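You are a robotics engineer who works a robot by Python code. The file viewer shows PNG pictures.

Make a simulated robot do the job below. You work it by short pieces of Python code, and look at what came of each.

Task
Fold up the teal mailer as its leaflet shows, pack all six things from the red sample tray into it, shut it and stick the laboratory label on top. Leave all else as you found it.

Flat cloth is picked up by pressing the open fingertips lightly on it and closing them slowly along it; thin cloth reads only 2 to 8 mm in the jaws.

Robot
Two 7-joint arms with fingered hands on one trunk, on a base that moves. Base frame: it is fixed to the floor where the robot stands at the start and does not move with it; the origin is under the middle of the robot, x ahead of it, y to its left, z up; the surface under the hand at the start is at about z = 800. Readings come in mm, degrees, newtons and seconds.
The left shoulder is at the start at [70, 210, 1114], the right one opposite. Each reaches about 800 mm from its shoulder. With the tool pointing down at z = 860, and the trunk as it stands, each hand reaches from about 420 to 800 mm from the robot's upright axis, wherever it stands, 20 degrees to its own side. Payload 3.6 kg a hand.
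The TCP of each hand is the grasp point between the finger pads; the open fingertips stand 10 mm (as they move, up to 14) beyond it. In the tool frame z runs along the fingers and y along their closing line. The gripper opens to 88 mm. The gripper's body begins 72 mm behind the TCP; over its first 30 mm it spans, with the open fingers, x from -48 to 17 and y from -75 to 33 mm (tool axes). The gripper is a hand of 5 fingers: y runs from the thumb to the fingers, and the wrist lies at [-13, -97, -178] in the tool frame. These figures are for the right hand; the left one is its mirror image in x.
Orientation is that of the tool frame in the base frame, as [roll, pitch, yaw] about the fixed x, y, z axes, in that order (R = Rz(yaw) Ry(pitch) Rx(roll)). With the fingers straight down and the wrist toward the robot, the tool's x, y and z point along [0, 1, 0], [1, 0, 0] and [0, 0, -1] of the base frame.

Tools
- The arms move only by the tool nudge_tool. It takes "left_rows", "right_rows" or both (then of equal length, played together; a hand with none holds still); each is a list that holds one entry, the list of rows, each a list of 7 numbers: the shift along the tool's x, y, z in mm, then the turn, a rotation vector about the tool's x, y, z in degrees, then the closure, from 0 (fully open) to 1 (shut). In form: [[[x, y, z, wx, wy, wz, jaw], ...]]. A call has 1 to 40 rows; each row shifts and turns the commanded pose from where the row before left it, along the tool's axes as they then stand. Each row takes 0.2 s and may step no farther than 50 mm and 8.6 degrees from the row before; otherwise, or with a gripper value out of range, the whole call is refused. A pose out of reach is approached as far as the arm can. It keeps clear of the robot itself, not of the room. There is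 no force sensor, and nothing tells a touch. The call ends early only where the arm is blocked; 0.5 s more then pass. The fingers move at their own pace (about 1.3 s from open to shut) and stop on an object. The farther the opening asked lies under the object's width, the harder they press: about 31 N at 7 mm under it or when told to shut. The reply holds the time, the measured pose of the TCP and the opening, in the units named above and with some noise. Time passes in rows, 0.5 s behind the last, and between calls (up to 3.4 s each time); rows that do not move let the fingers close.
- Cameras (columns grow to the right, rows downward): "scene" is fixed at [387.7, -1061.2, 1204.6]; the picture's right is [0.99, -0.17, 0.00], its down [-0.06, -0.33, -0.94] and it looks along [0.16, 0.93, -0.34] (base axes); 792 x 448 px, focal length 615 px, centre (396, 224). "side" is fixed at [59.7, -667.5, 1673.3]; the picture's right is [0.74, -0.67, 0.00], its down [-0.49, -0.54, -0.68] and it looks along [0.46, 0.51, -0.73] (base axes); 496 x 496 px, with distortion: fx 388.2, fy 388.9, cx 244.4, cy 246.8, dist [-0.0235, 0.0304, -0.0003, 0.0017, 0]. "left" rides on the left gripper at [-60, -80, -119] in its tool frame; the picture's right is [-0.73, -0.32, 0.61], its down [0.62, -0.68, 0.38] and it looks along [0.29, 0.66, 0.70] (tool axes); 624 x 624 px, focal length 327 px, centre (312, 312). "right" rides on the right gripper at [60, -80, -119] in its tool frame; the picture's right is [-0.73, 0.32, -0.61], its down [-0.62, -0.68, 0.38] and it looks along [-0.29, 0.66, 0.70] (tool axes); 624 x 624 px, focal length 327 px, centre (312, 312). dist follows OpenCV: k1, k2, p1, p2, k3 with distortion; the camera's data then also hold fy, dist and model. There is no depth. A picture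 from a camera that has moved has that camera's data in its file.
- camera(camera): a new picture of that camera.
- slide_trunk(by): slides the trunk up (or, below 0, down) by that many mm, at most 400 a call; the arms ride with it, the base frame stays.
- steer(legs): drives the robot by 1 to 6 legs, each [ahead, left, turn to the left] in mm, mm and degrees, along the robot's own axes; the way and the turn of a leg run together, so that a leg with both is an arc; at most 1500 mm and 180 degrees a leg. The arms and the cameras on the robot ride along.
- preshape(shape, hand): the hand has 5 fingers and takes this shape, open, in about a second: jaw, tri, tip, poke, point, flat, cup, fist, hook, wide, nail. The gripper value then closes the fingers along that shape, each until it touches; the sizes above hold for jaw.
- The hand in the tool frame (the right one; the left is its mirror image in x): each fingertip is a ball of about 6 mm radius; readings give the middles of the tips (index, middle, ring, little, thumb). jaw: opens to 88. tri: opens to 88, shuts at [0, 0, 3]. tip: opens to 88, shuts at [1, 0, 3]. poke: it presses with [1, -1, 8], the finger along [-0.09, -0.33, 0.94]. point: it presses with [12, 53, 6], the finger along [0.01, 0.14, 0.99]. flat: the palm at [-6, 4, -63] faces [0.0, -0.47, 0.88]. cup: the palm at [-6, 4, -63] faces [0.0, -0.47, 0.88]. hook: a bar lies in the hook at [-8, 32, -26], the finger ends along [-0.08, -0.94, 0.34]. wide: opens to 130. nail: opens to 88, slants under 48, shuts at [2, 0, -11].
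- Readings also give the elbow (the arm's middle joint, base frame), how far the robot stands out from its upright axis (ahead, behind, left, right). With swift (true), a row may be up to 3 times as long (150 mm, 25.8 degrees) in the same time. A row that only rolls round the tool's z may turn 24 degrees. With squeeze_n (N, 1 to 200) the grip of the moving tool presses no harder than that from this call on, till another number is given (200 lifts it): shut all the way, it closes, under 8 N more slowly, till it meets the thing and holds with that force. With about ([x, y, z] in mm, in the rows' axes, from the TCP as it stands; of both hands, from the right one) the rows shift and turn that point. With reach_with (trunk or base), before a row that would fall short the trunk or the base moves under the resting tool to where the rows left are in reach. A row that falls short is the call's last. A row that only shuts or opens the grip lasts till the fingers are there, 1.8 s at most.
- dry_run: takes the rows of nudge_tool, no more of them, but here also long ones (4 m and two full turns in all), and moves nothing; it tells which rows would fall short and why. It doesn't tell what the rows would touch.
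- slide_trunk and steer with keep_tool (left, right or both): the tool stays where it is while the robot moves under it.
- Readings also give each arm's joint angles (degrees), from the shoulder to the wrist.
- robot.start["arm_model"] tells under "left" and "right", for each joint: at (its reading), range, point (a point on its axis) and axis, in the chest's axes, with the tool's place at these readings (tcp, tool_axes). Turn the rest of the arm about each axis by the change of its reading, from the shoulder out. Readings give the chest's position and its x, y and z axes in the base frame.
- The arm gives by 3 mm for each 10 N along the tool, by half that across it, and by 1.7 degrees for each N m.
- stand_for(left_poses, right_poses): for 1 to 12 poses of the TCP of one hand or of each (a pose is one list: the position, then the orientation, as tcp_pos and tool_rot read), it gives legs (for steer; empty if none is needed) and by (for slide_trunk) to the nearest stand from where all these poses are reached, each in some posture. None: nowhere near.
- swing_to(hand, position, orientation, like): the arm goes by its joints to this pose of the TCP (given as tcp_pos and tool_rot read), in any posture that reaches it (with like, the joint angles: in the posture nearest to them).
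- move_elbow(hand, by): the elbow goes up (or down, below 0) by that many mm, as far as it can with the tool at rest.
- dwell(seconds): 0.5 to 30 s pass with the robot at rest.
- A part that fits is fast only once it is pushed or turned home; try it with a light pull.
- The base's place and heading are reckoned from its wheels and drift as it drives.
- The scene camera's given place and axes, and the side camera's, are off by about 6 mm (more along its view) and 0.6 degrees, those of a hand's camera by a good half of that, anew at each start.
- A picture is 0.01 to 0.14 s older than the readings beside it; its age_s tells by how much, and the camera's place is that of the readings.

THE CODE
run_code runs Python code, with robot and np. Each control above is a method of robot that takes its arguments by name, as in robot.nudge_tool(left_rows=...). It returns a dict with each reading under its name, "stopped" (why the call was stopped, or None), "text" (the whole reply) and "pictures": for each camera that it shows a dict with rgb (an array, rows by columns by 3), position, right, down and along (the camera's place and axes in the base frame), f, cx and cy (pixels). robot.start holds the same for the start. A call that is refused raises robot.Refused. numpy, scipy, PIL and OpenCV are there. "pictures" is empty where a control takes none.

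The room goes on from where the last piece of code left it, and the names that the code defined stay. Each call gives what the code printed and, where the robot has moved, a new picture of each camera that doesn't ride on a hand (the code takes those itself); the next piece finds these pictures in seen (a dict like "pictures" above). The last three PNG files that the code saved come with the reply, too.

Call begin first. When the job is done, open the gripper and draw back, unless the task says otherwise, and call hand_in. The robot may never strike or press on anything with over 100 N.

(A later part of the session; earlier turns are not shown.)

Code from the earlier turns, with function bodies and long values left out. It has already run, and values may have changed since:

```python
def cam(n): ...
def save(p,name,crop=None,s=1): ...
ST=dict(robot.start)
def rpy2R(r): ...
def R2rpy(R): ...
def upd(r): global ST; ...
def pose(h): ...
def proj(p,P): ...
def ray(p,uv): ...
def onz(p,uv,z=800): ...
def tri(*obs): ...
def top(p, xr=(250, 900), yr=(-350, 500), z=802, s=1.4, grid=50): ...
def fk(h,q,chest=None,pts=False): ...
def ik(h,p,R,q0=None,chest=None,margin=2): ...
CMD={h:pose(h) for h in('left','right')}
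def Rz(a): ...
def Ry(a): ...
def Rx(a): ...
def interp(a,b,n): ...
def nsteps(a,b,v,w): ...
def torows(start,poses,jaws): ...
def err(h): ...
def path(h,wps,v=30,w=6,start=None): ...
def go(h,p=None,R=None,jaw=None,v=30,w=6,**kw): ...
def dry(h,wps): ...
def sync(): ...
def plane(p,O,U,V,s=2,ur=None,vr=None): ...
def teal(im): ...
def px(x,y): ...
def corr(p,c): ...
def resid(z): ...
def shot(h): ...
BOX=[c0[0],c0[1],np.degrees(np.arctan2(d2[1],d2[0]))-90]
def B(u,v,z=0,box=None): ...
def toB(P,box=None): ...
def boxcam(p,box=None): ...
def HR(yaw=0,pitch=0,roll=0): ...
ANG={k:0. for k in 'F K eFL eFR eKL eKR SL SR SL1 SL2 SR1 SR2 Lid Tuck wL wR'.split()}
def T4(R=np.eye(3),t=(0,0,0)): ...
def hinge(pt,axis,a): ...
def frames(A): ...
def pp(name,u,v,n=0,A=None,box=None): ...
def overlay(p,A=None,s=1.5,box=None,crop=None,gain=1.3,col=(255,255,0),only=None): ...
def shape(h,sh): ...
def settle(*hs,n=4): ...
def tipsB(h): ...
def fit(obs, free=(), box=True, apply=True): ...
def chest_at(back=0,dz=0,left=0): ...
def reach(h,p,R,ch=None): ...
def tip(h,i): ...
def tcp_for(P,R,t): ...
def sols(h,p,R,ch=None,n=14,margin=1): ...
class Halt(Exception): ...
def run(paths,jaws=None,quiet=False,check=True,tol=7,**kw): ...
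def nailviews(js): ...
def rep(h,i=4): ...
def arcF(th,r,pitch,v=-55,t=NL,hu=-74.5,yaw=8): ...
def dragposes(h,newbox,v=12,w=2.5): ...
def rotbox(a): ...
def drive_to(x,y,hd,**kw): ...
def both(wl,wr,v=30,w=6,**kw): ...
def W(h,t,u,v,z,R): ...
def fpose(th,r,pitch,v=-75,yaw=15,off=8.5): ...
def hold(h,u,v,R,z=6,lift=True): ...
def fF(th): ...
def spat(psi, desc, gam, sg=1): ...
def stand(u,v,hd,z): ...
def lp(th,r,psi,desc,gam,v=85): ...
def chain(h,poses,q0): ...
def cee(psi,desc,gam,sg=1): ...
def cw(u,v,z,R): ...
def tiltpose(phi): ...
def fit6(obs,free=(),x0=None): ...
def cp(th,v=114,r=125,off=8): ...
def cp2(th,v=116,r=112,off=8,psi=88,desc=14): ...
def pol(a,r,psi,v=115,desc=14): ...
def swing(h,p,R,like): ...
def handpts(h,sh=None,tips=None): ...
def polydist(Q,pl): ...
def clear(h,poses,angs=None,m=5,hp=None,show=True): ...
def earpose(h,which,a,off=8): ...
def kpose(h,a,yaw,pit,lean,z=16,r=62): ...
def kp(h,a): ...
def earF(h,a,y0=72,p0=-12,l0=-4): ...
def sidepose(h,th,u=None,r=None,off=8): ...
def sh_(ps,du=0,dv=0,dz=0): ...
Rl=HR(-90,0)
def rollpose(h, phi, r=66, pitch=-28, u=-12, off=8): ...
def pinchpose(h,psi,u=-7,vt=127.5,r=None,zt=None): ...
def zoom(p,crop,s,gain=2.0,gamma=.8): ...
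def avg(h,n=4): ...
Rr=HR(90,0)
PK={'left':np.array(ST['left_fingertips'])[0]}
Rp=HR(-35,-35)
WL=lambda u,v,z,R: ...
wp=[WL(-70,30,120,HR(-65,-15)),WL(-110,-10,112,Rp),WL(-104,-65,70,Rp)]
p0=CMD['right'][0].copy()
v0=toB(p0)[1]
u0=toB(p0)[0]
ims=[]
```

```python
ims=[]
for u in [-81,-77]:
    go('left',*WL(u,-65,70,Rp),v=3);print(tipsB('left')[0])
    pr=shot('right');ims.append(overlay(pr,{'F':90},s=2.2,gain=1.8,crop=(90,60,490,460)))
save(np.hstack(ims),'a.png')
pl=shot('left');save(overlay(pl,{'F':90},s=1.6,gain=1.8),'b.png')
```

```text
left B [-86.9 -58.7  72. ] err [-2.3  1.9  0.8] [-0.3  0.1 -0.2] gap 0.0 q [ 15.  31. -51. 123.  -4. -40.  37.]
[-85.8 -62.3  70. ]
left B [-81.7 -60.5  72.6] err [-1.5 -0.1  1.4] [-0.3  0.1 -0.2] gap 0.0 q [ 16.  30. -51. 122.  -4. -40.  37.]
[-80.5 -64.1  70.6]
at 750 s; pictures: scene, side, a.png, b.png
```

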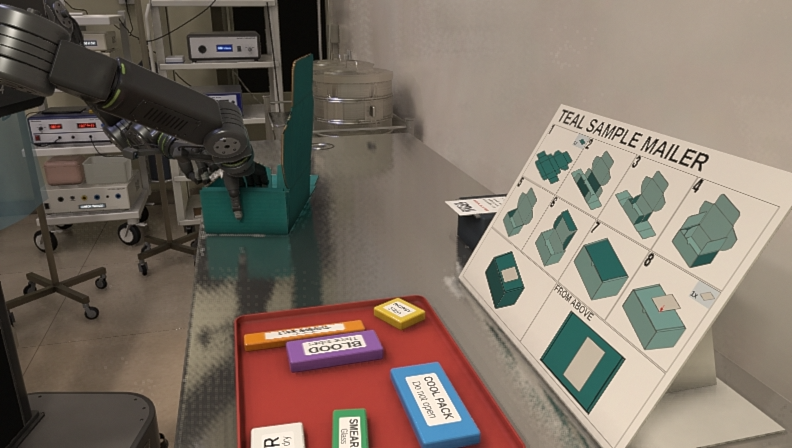

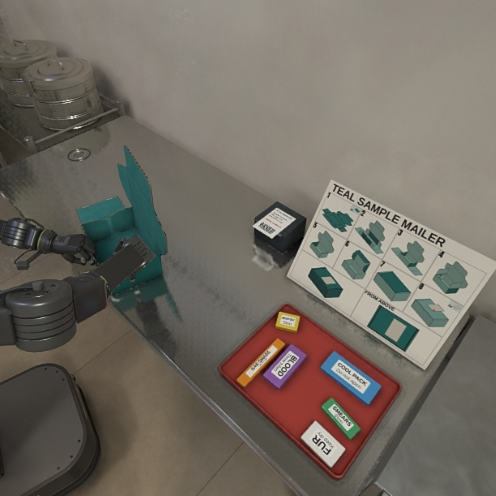

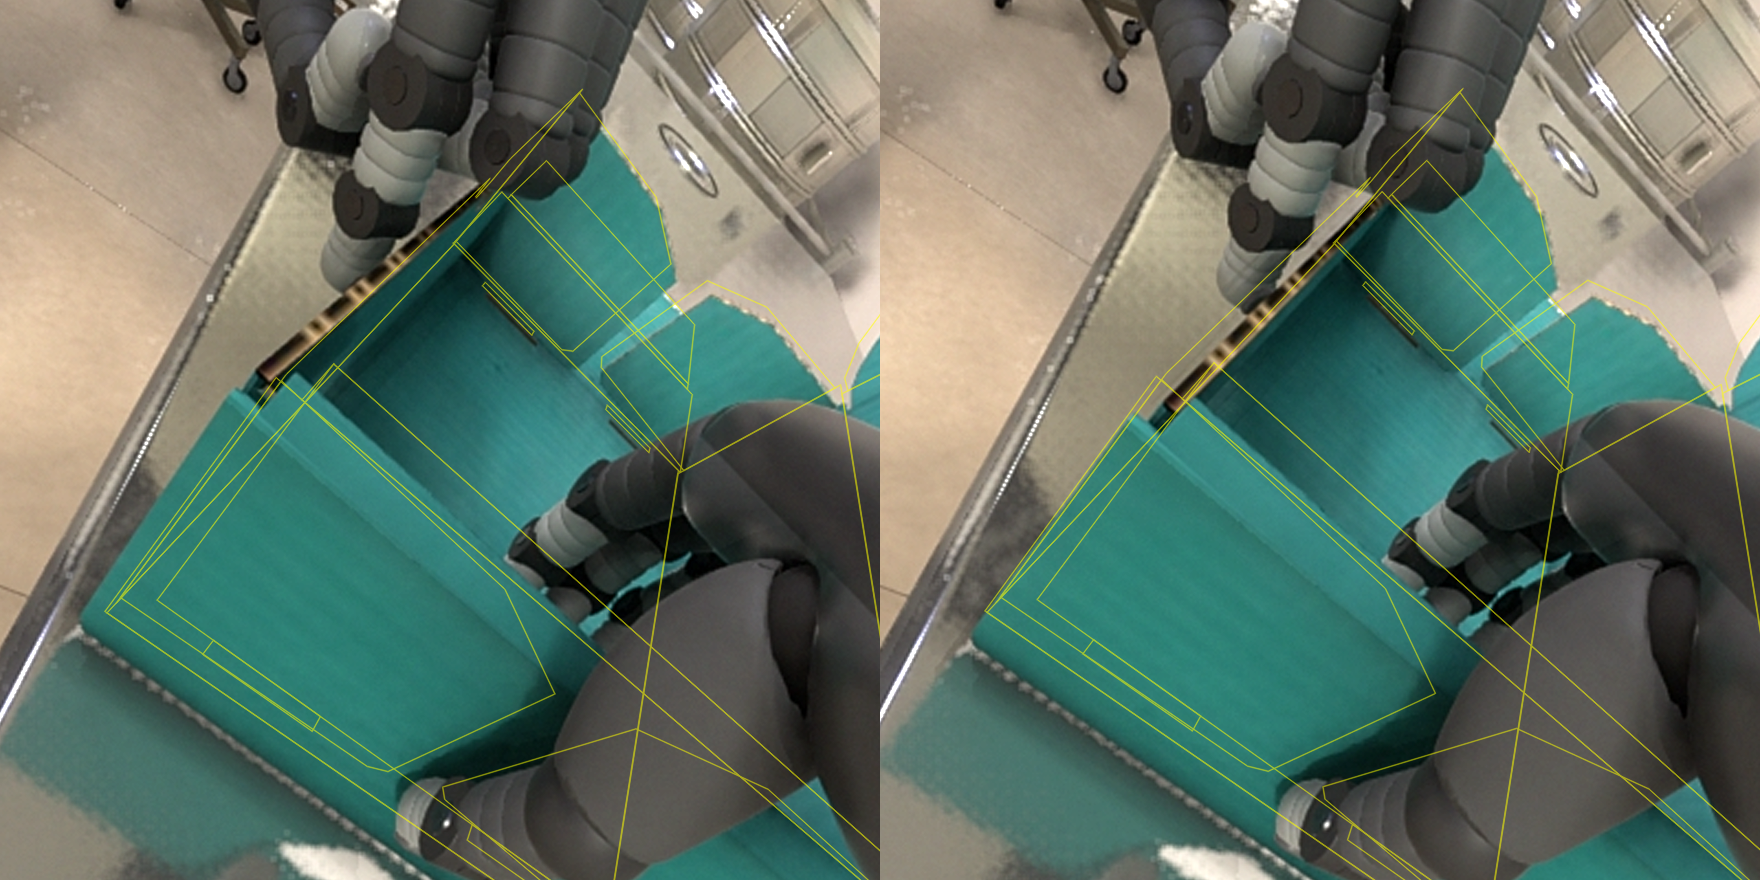

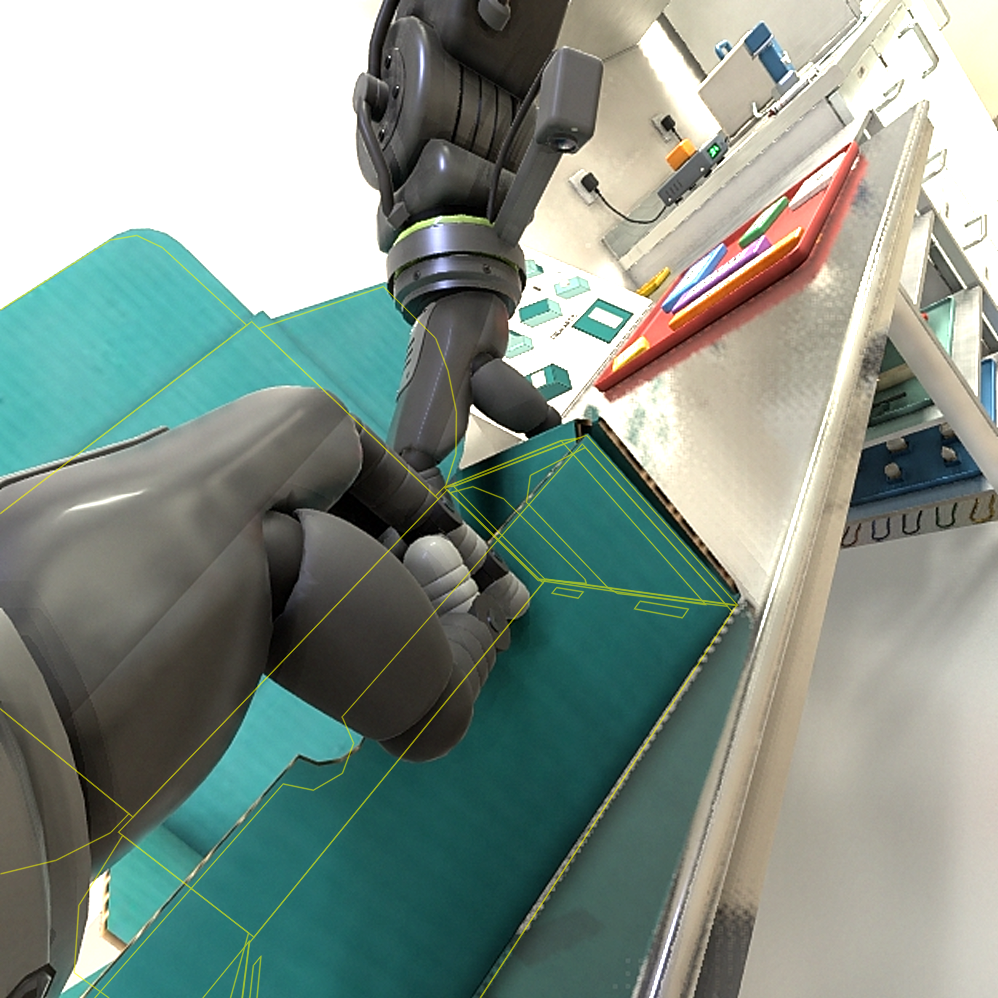

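```python
go('left',*WL(-79,-65,70,Rp),v=3)
d=B(3,-7,0)-B(0,0,0);BOX[0]+=d[0];BOX[1]+=d[1];ANG['F']=90
print(toB(CMD['right'][0]))
u0=toB(CMD['right'][0])[0]
go('right',B(u0,-109,42),HR(90,-2),jaw=1-28/88,v=2);upd(robot.dwell(seconds=1))
go('right',B(u0,-111,30),Rr,v=3)
go('right',B(u0,-115,28),Rr,jaw=1-14/88,v=1);upd(robot.dwell(seconds=1))
go('right',jaw=1.0,squeeze_n=15);upd(robot.dwell(seconds=1.5))
print(ST['right_finger_gap'],tipsB('right').ravel())
pr=avg('right',2);save(overlay(pr,s=2.4,gain=1.8,crop=(90,20,490,420)),'a.png')
pl=avg('left',2);save(zoom(pl,(280,200,480,400),5),'b.png')
```

```text
left B [-83.1 -60.5  71.8] err [-0.9 -0.2  0.6] [-0.3  0.1 -0.2] gap 0.0 q [ 16.  30. -51. 122.  -4. -40.  37.]
[  -9.7 -101.9   44. ]
right B [  -9.8 -105.6   43.1] err [0.6 3.4 1.1] [ 0.2 -0.   0.1] gap 21.5 q [  90.   31. -119.   80.  -42.   38.  111.]
right B [ -11.1 -109.1   31.6] err [-1.   2.1  1.6] [0.1 0.2 0.1] gap 17.0 q [  90.   29. -120.   78.  -43.   38.  110.]
right B [ -10.1 -112.6   31.1] err [0.1 2.4 3.1] [0.1 0.2 0.1] gap 11.0 q [  89.   30. -120.   78.  -43.   39.  109.]
right B [ -10.3 -112.9   30.6] err [-0.1  2.1  2.6] [0.1 0.2 0.1] gap 7.2 q [  89.   30. -120.   78.  -43.   39.  109.]
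7.1 [ -14.7 -106.8   26.9   -0.9 -104.8   28.5   12.7 -104.5   32.    25.7 -105.8   40.4  -10.9 -121.4   28.6]
at 759 s; pictures: scene, side, a.png, b.png
```

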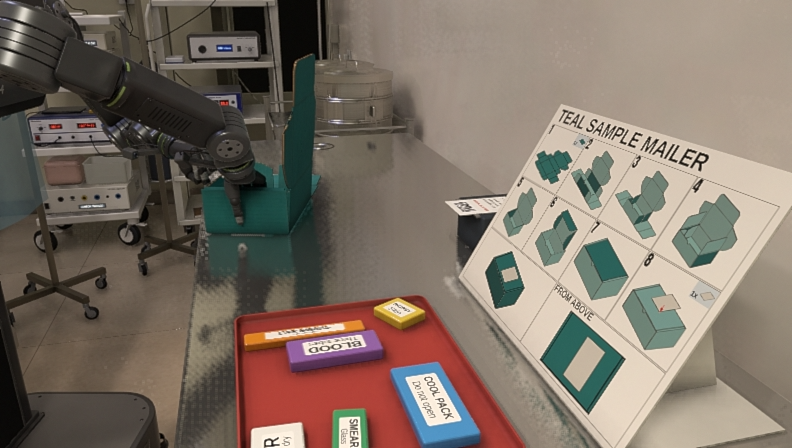

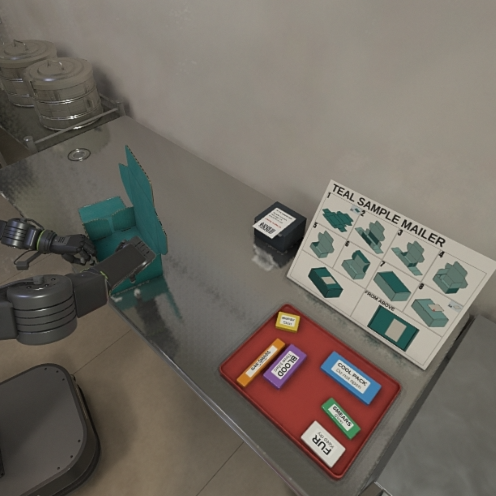

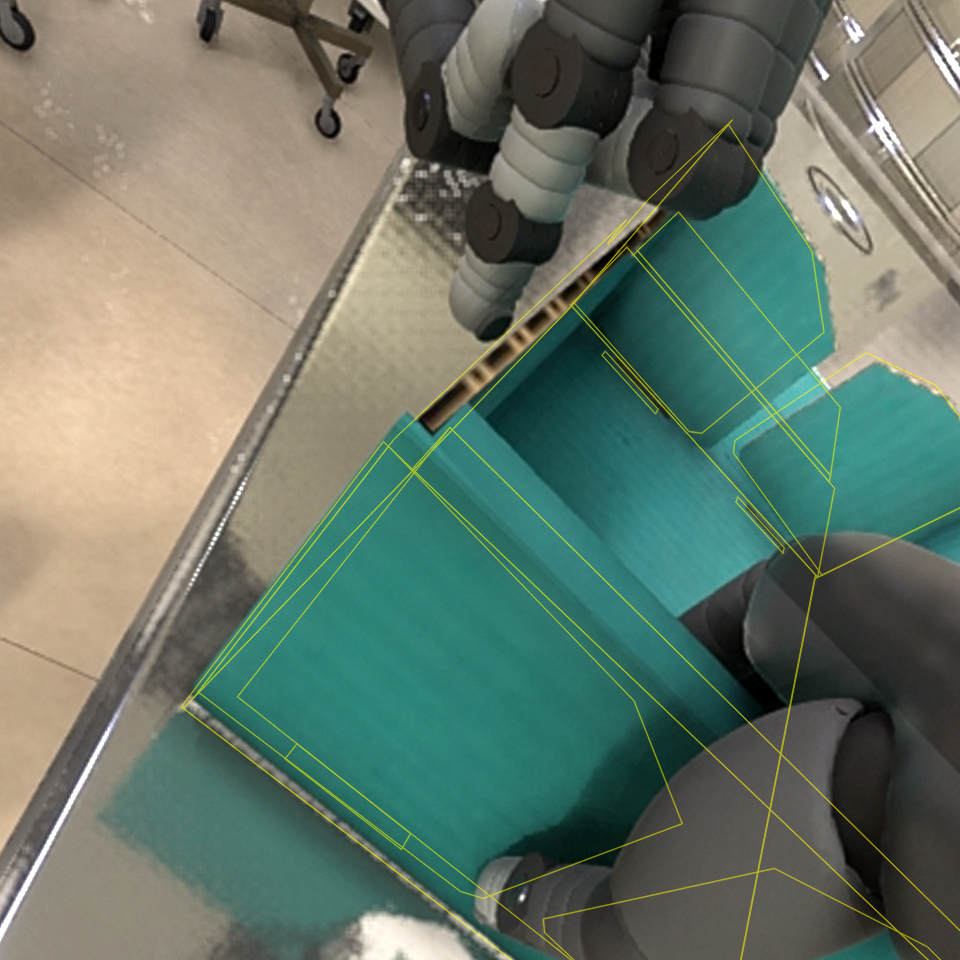

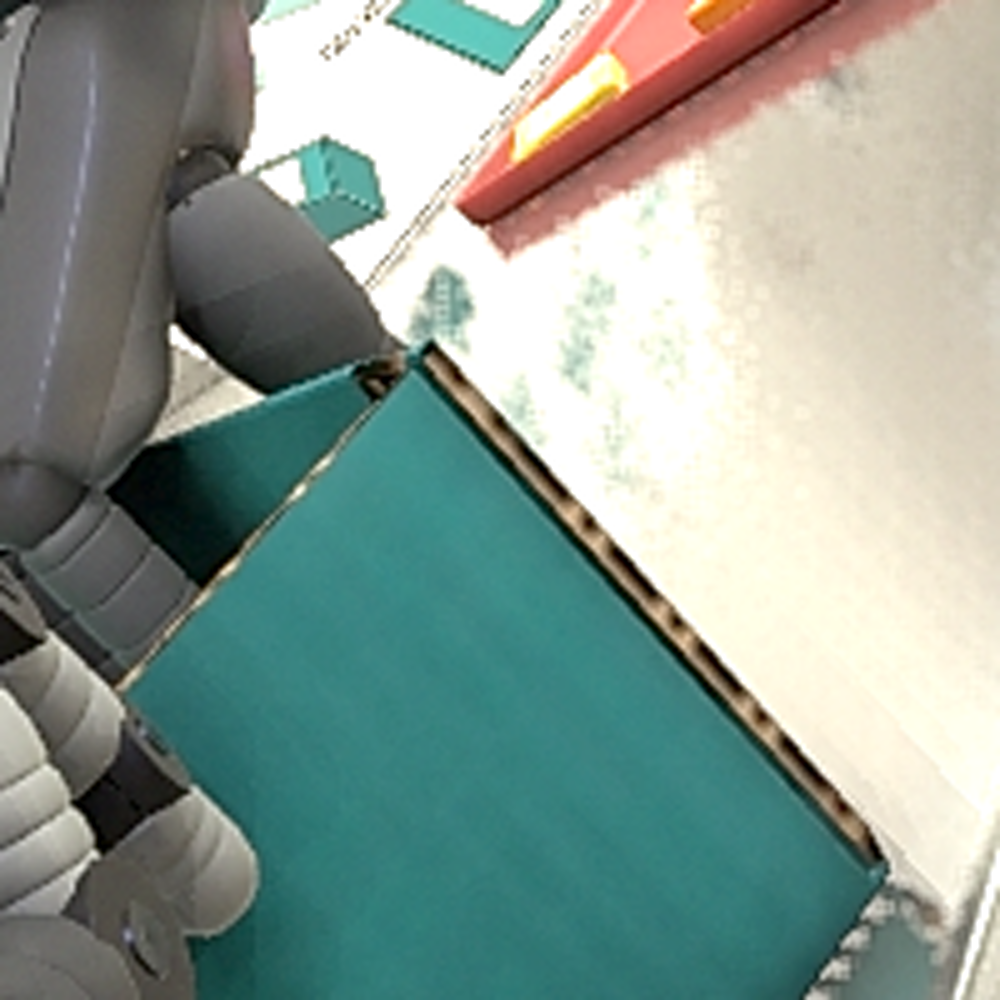

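```python
wp=[WL(-100,-60,72,Rp),WL(-100,-30,115,Rp),WL(-60,0,115,HR(-65,-15)),WL(-15,10,100,HR(-90,0)),WL(-15,0,45,HR(-90,0))]
clear('left',path('left',wp),m=8)
run({'left':path('left',wp,v=22)})
pl=avg('left',4);save(zoom(pl,(100,40,450,400),3,2.4),'a.png')
```

```text
left 16 poses; 
left B [-14.5   3.4  49.2] err [-1.7 -0.   0.1] [0.  0.1 0.2] gap 0.0 q [ 62.  28. -72.  79.  94. -64. -52.]
at 764 s; pictures: scene, side, a.png
```

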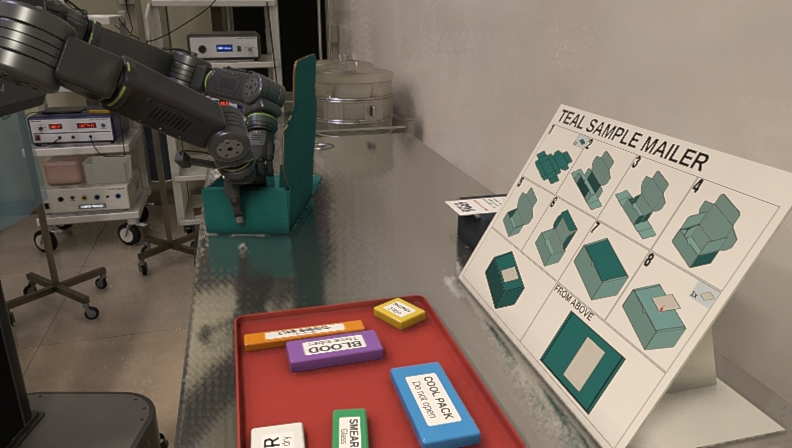

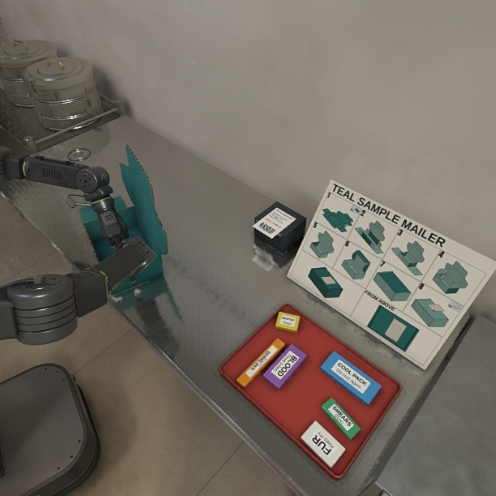

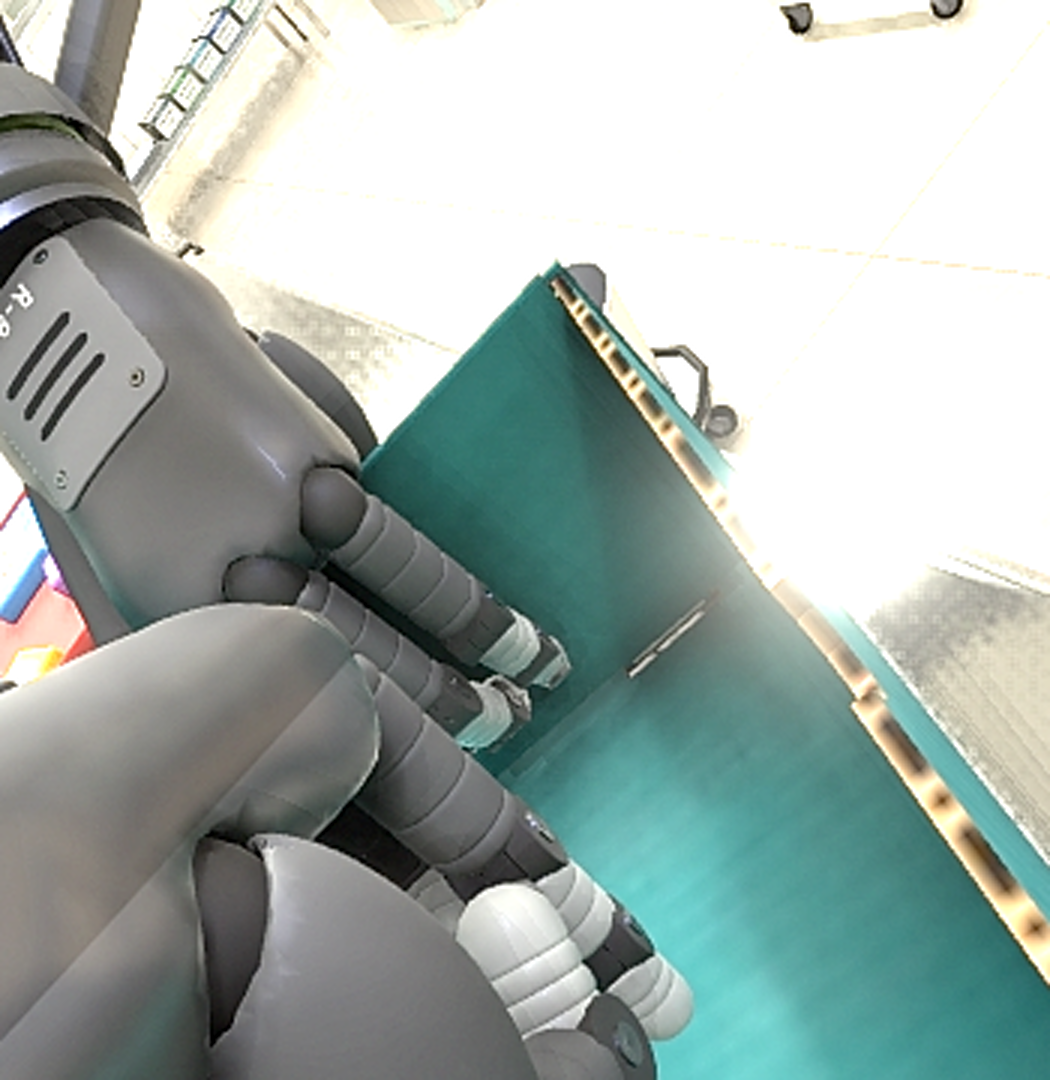

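```python
go('left',*WL(10,-20,22,HR(-90,0)),v=12)
pl=avg('left',4);a=zoom(pl,(200,150,360,310),5,2.6)
print(proj(pl,B(-40,-110,3)))
go('right',jaw=1-26/88,squeeze_n=200);upd(robot.dwell(seconds=1.2));print(tipsB('right').ravel())
pl=avg('left',4);b=zoom(pl,(200,150,360,310),5,2.6)
save(np.hstack([a,b]),'a.png');save(pl,'b.png',s=1.5)
```

```text
left B [ 12.  -16.7  25.4] err [-0.2 -0.5 -0.7] [0.  0.2 0.2] gap 0.0 q [ 62.  21. -72.  66.  94. -63. -58.]
[341.3 221.2]
right B [  -9.  -114.2   30.7] err [0.9 0.6 2.7] [0.1 0.2 0.1] gap 28.2 q [  89.   30. -120.   78.  -43.   39.  110.]
[ -14.8  -96.3   28.1   -0.7  -94.5   27.    13.2  -94.8   29.8   26.6  -92.9   40.    -8.8 -134.3   27.3]
at 767 s; pictures: scene, side, a.png, b.png
```

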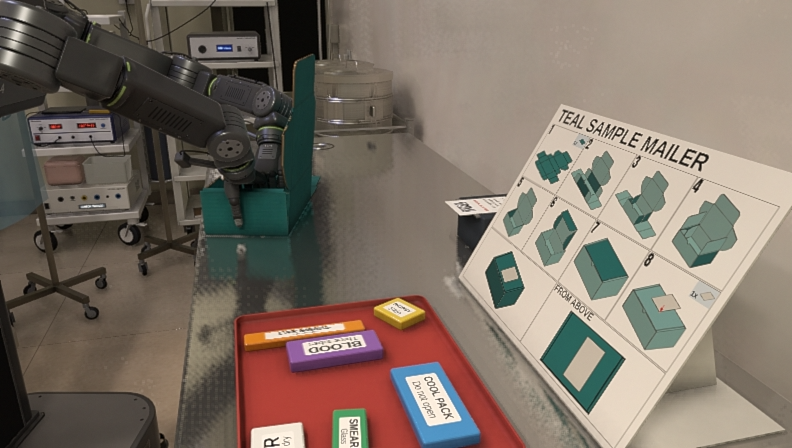

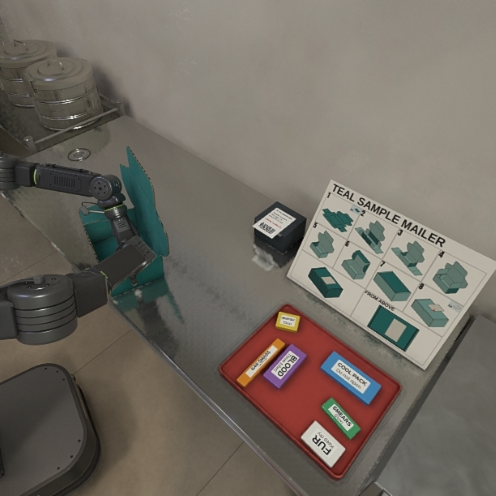

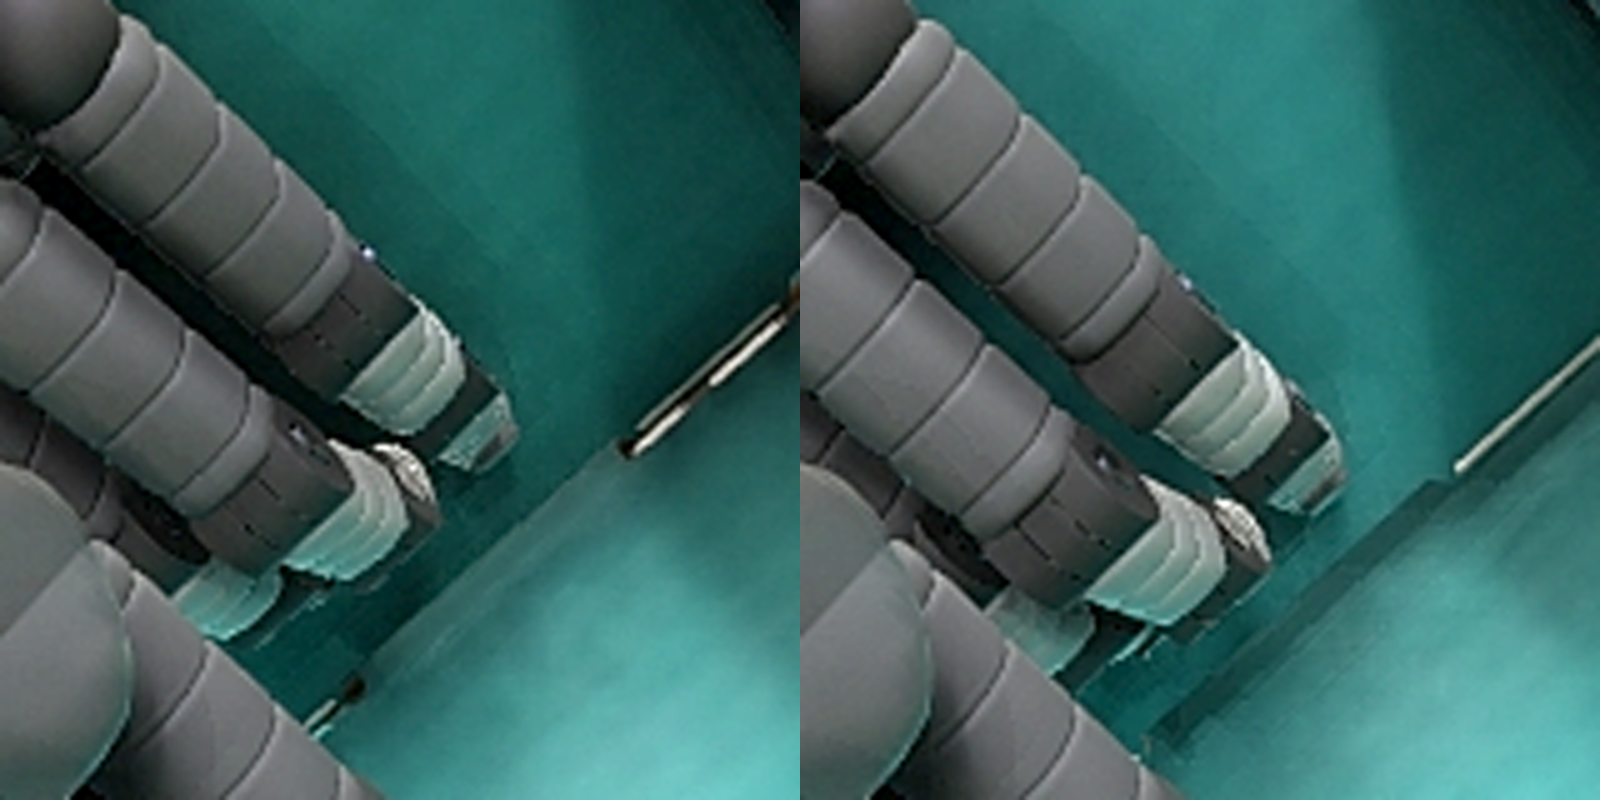

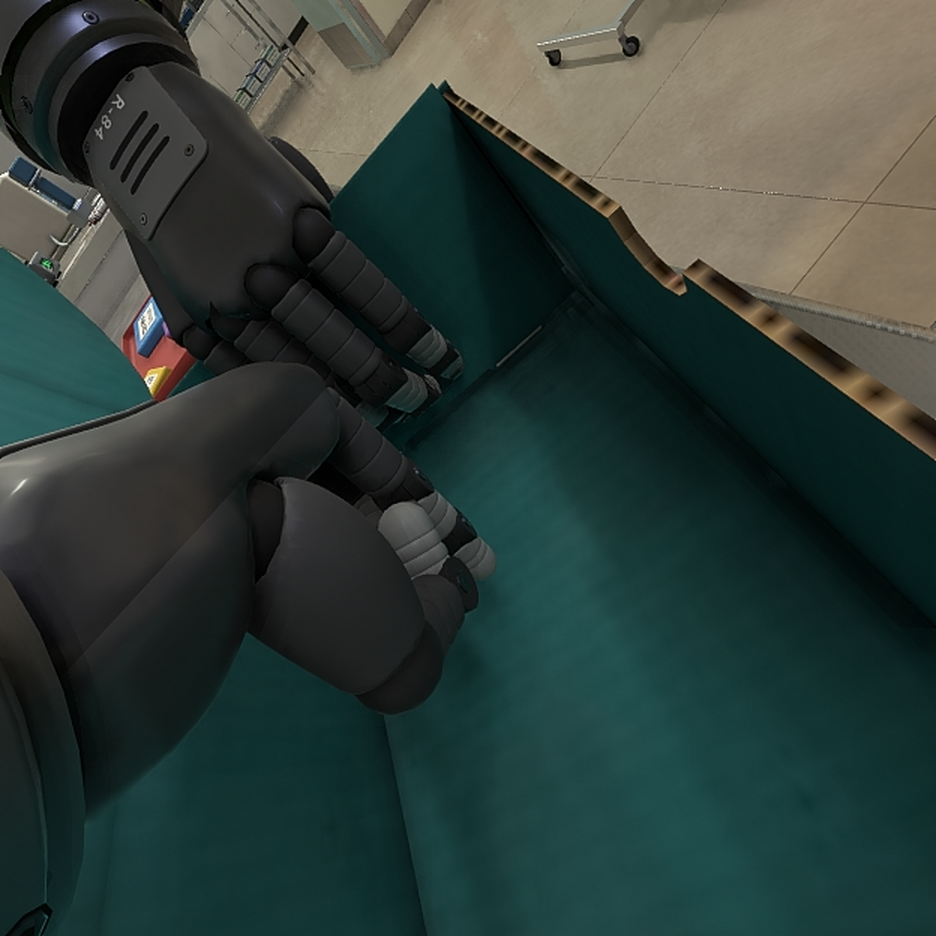

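```python
go('right',jaw=1.0,squeeze_n=10);upd(robot.dwell(seconds=1.5));print(ST['right_finger_gap'])
ims=[]
pl=avg('left',2);ims.append(zoom(pl,(270,40,400,290),4,2.6))
for z in [20,14,10]:
    go('right',B(u0,-115,z),Rr,v=2,tol=16);print(tipsB('right').ravel())
    pl=avg('left',2);ims.append(zoom(pl,(270,40,400,290),4,2.6))
save(np.hstack(ims),'a.png')
```

```text
right B [  -8.9 -114.6   30.3] err [0.9 0.2 2.3] [0.1 0.2 0.1] gap 20.3 q [  89.   30. -120.   78.  -43.   39.  109.]
10.1
right B [  -9.6 -113.7   26.5] err [0.4 1.2 6.5] [ 0.2 -0.1 -0. ] gap 10.2 q [  89.   29. -120.   78.  -43.   38.  109.]
[ -15.  -104.4   23.7   -0.  -104.5   23.6   12.7 -101.1   26.9   26.1 -105.5   36.9   -9.7 -121.4   25.7]
right B [  -9.5 -113.6   21.4] err [0.5 1.3 7.4] [ 0.2 -0.  -0. ] gap 10.2 q [  88.   29. -120.   77.  -43.   38.  108.]
[ -14.6 -105.    19.4   -0.6 -104.6   19.6   12.8 -101.    21.7   26.2 -105.4   31.7   -9.2 -122.7   19.9]
right B [  -9.6 -113.    18.4] err [0.5 1.9 8.4] [ 0.2 -0.2 -0. ] gap 8.5 q [  87.   29. -120.   76.  -43.   38.  108.]
[ -14.5 -104.8   15.    -0.9 -104.7   15.5   12.7 -100.4   18.8   26.  -104.8   28.9   -9.3 -122.1   16.9]
at 773 s; pictures: scene, side
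```

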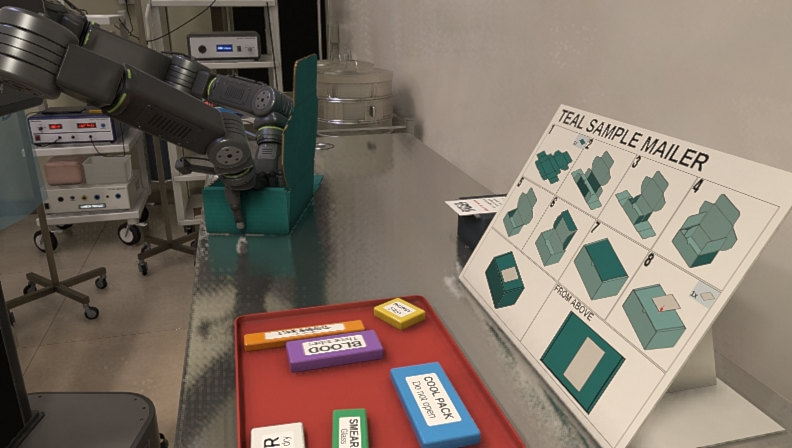

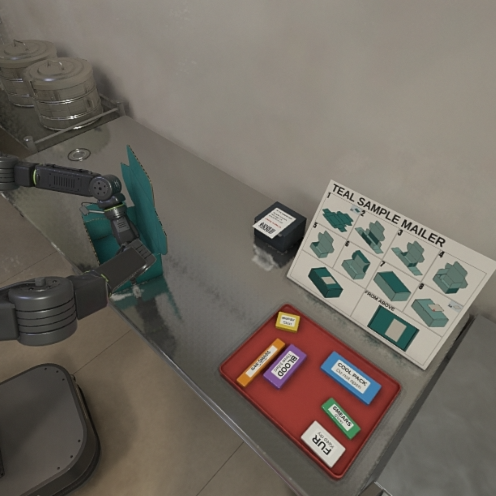

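```python
save(np.hstack(ims)[:, :2080],'d.png',s=.9);pr=avg('right',2);save(zoom(pr,(150,60,560,470),2.4,1.8),'e.png');save(zoom(pl,(60,20,400,330),3,2.4),'f.png')
```

```text
at 773 s; pictures: d.png, e.png, f.png
```

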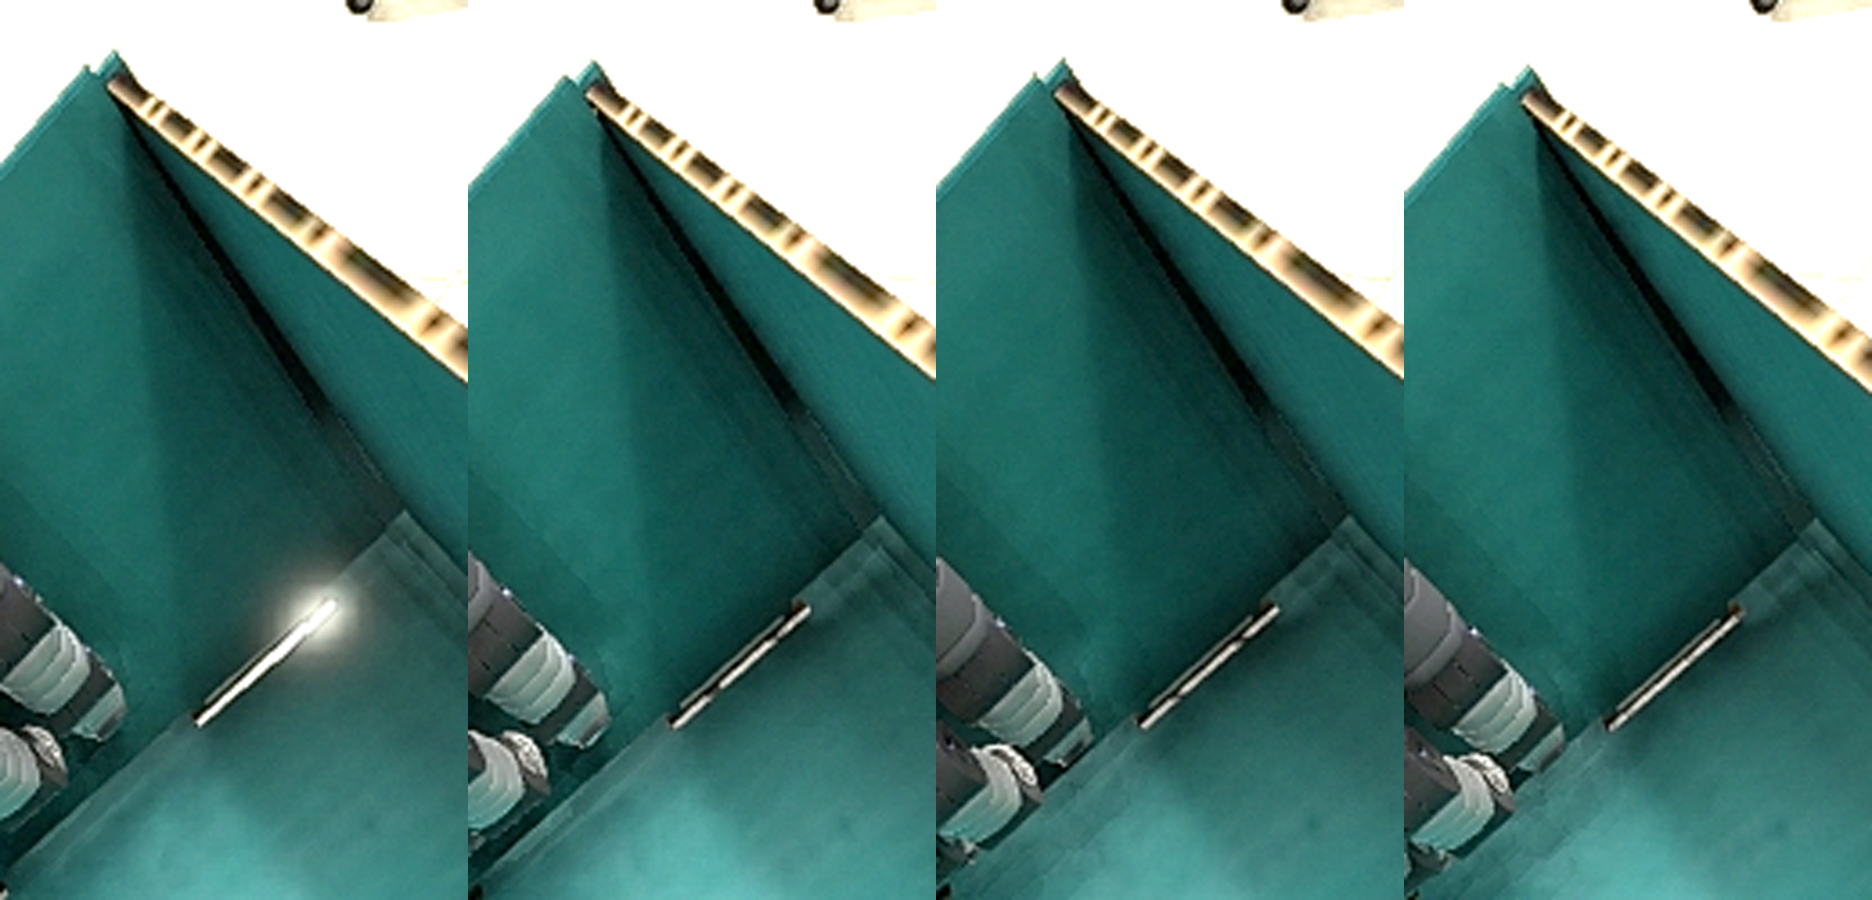

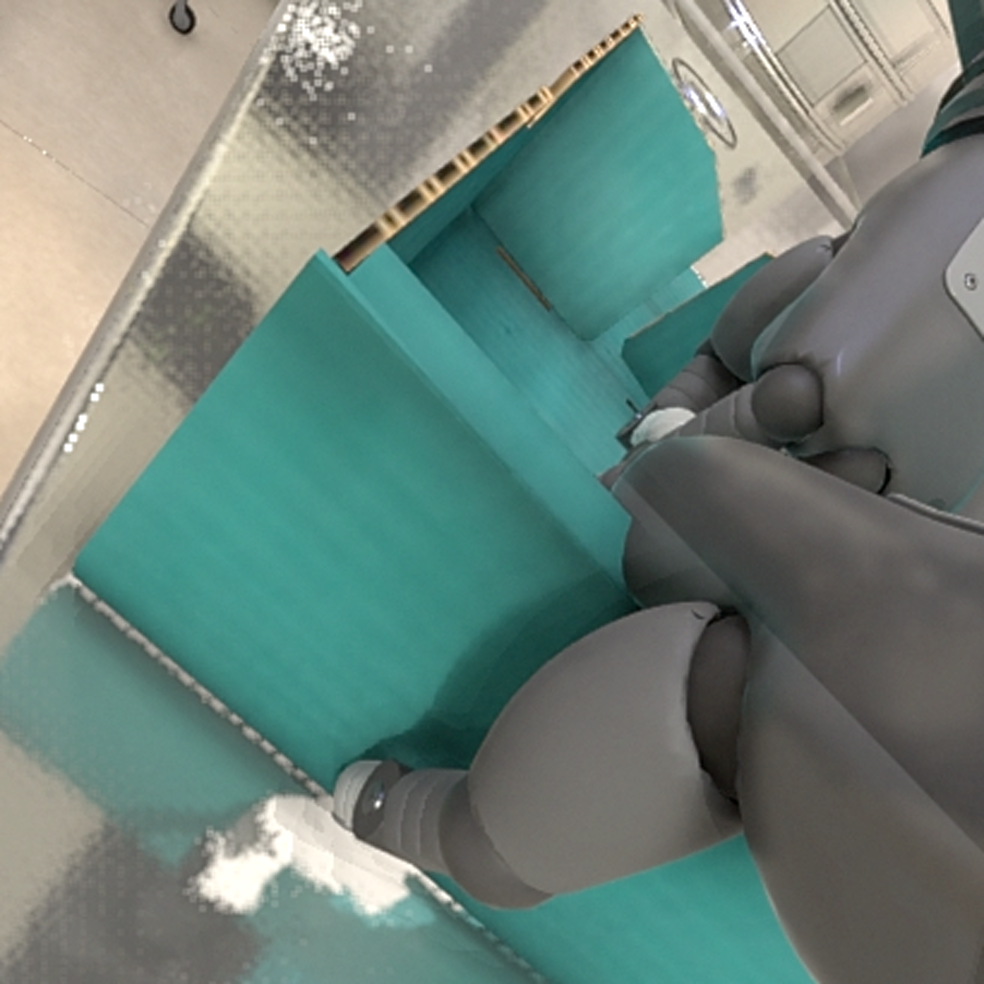

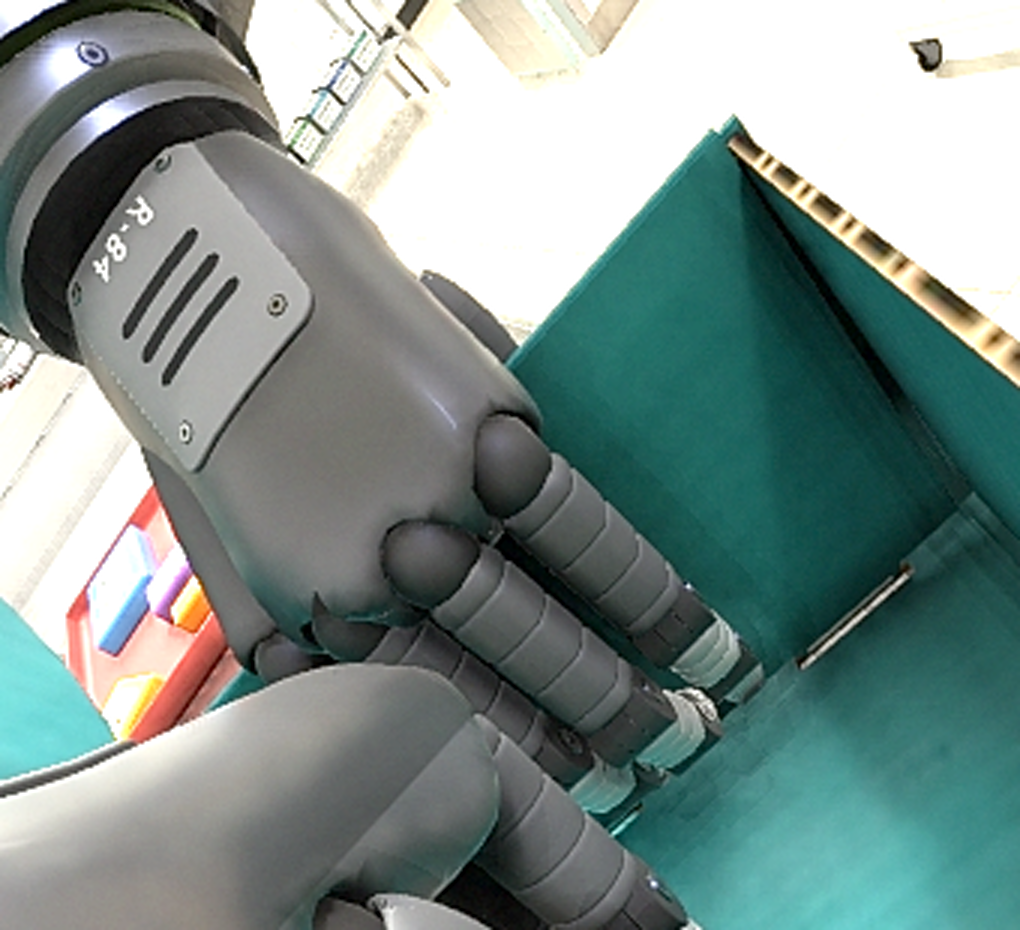

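```python
ims=[]
go('right',B(u0,-115,5),Rr,v=1.5,tol=16);print(tipsB('right').ravel())
pl=avg('left',3);ims.append(zoom(pl,(270,40,400,290),4,2.6))
go('right',jaw=1-24/88,tol=16);upd(robot.dwell(seconds=1.0));print(tipsB('right').ravel(),err('right'))
pl=avg('left',3);ims.append(zoom(pl,(270,40,400,290),4,2.6))
save(np.hstack(ims),'a.png')
```

```text
right B [  -9.9 -113.2   17.3] err [ 0.2  1.7 12.3] [ 0.  -0.4 -0.1] gap 10.1 q [  87.   28. -120.   76.  -43.   38.  108.]
[ -15.3 -105.3   13.7   -1.1 -105.    14.4   12.4 -100.7   17.8   25.8 -105.1   27.9  -10.4 -123.    16.6]
right B [  -7.9 -112.4   17.2] err [ 2.3  2.2 12.2] [ 0.1 -0.7 -0.2] gap 23.0 q [  87.   29. -120.   76.  -43.   38.  108.]
[ -13.5  -95.2   14.1    1.1  -94.3   14.    15.7  -94.3   17.7   27.6  -91.7   27.5   -7.7 -129.6   14.2] (array([ 2.3,  2.2, 12.2]), array([ 0.1, -0.7, -0.2]))
at 777 s; pictures: scene, side, a.png
```

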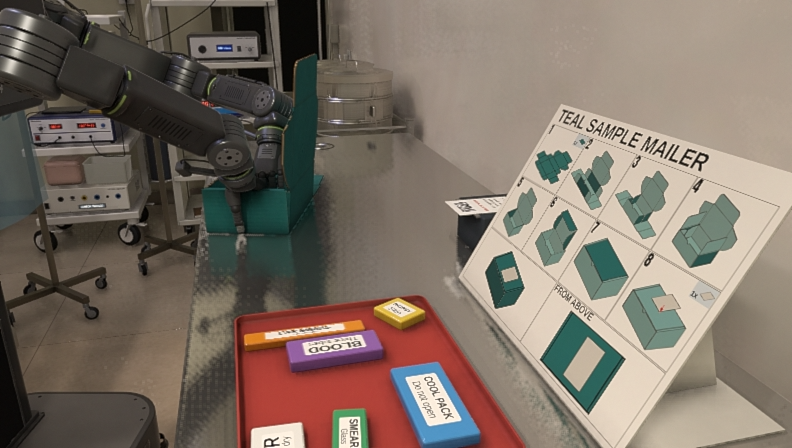

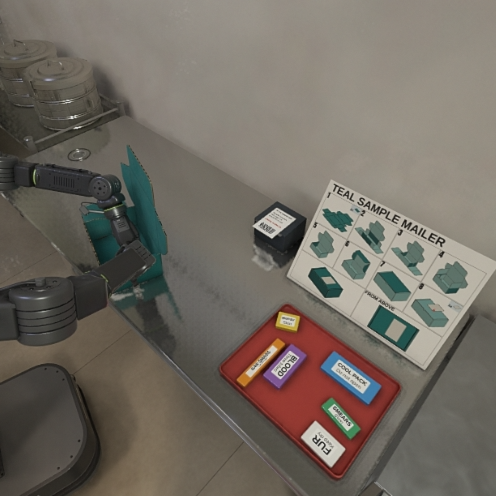

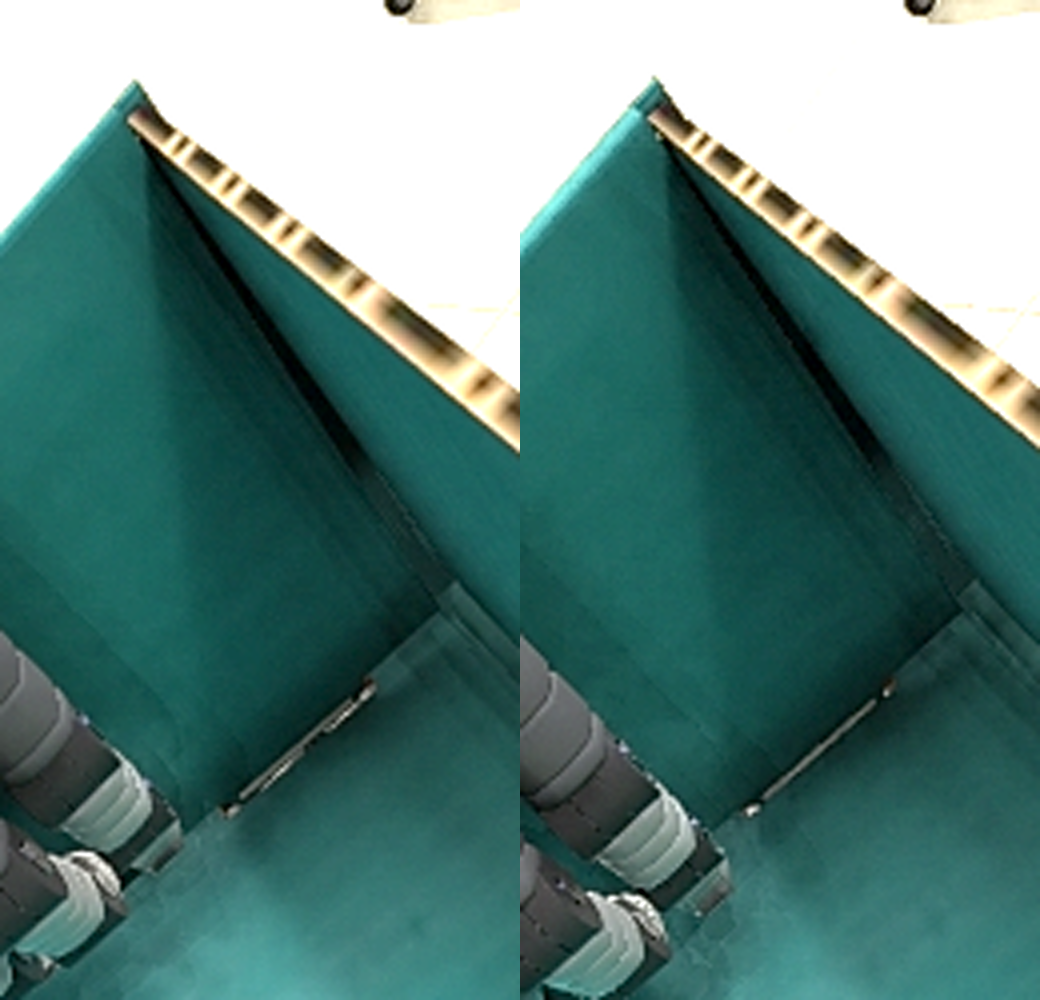

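```python
ims=[]
for z in [14,24]:
    go('right',B(u0,-115,z),Rr,v=1.5,tol=16);print(tipsB('right').ravel())
    pl=avg('left',3);ims.append(zoom(pl,(270,40,400,290),4,2.6))
upd(robot.dwell(seconds=2))
pl=avg('left',3);ims.append(zoom(pl,(270,40,400,290),4,2.6))
save(np.hstack(ims),'a.png')
```

```text
right B [  -8.9 -112.7   17.7] err [1.3 2.  3.7] [ 0.1 -0.2 -0. ] gap 23.4 q [  88.   29. -120.   77.  -43.   38.  108.]
[ -14.6  -95.7   14.6    0.   -94.6   14.4   14.7  -94.6   17.9   26.6  -92.    27.7   -8.6 -130.    14.8]
right B [  -9.2 -113.9   26.2] err [0.8 0.9 2.2] [ 0.2 -0.1 -0. ] gap 23.4 q [  89.   30. -120.   78.  -43.   38.  109.]
[ -14.8  -96.8   23.2   -0.3  -95.8   22.9   14.4  -95.8   26.4   26.4  -93.1   36.1   -8.9 -131.2   23.2]
at 782 s; pictures: scene, side, a.png
```

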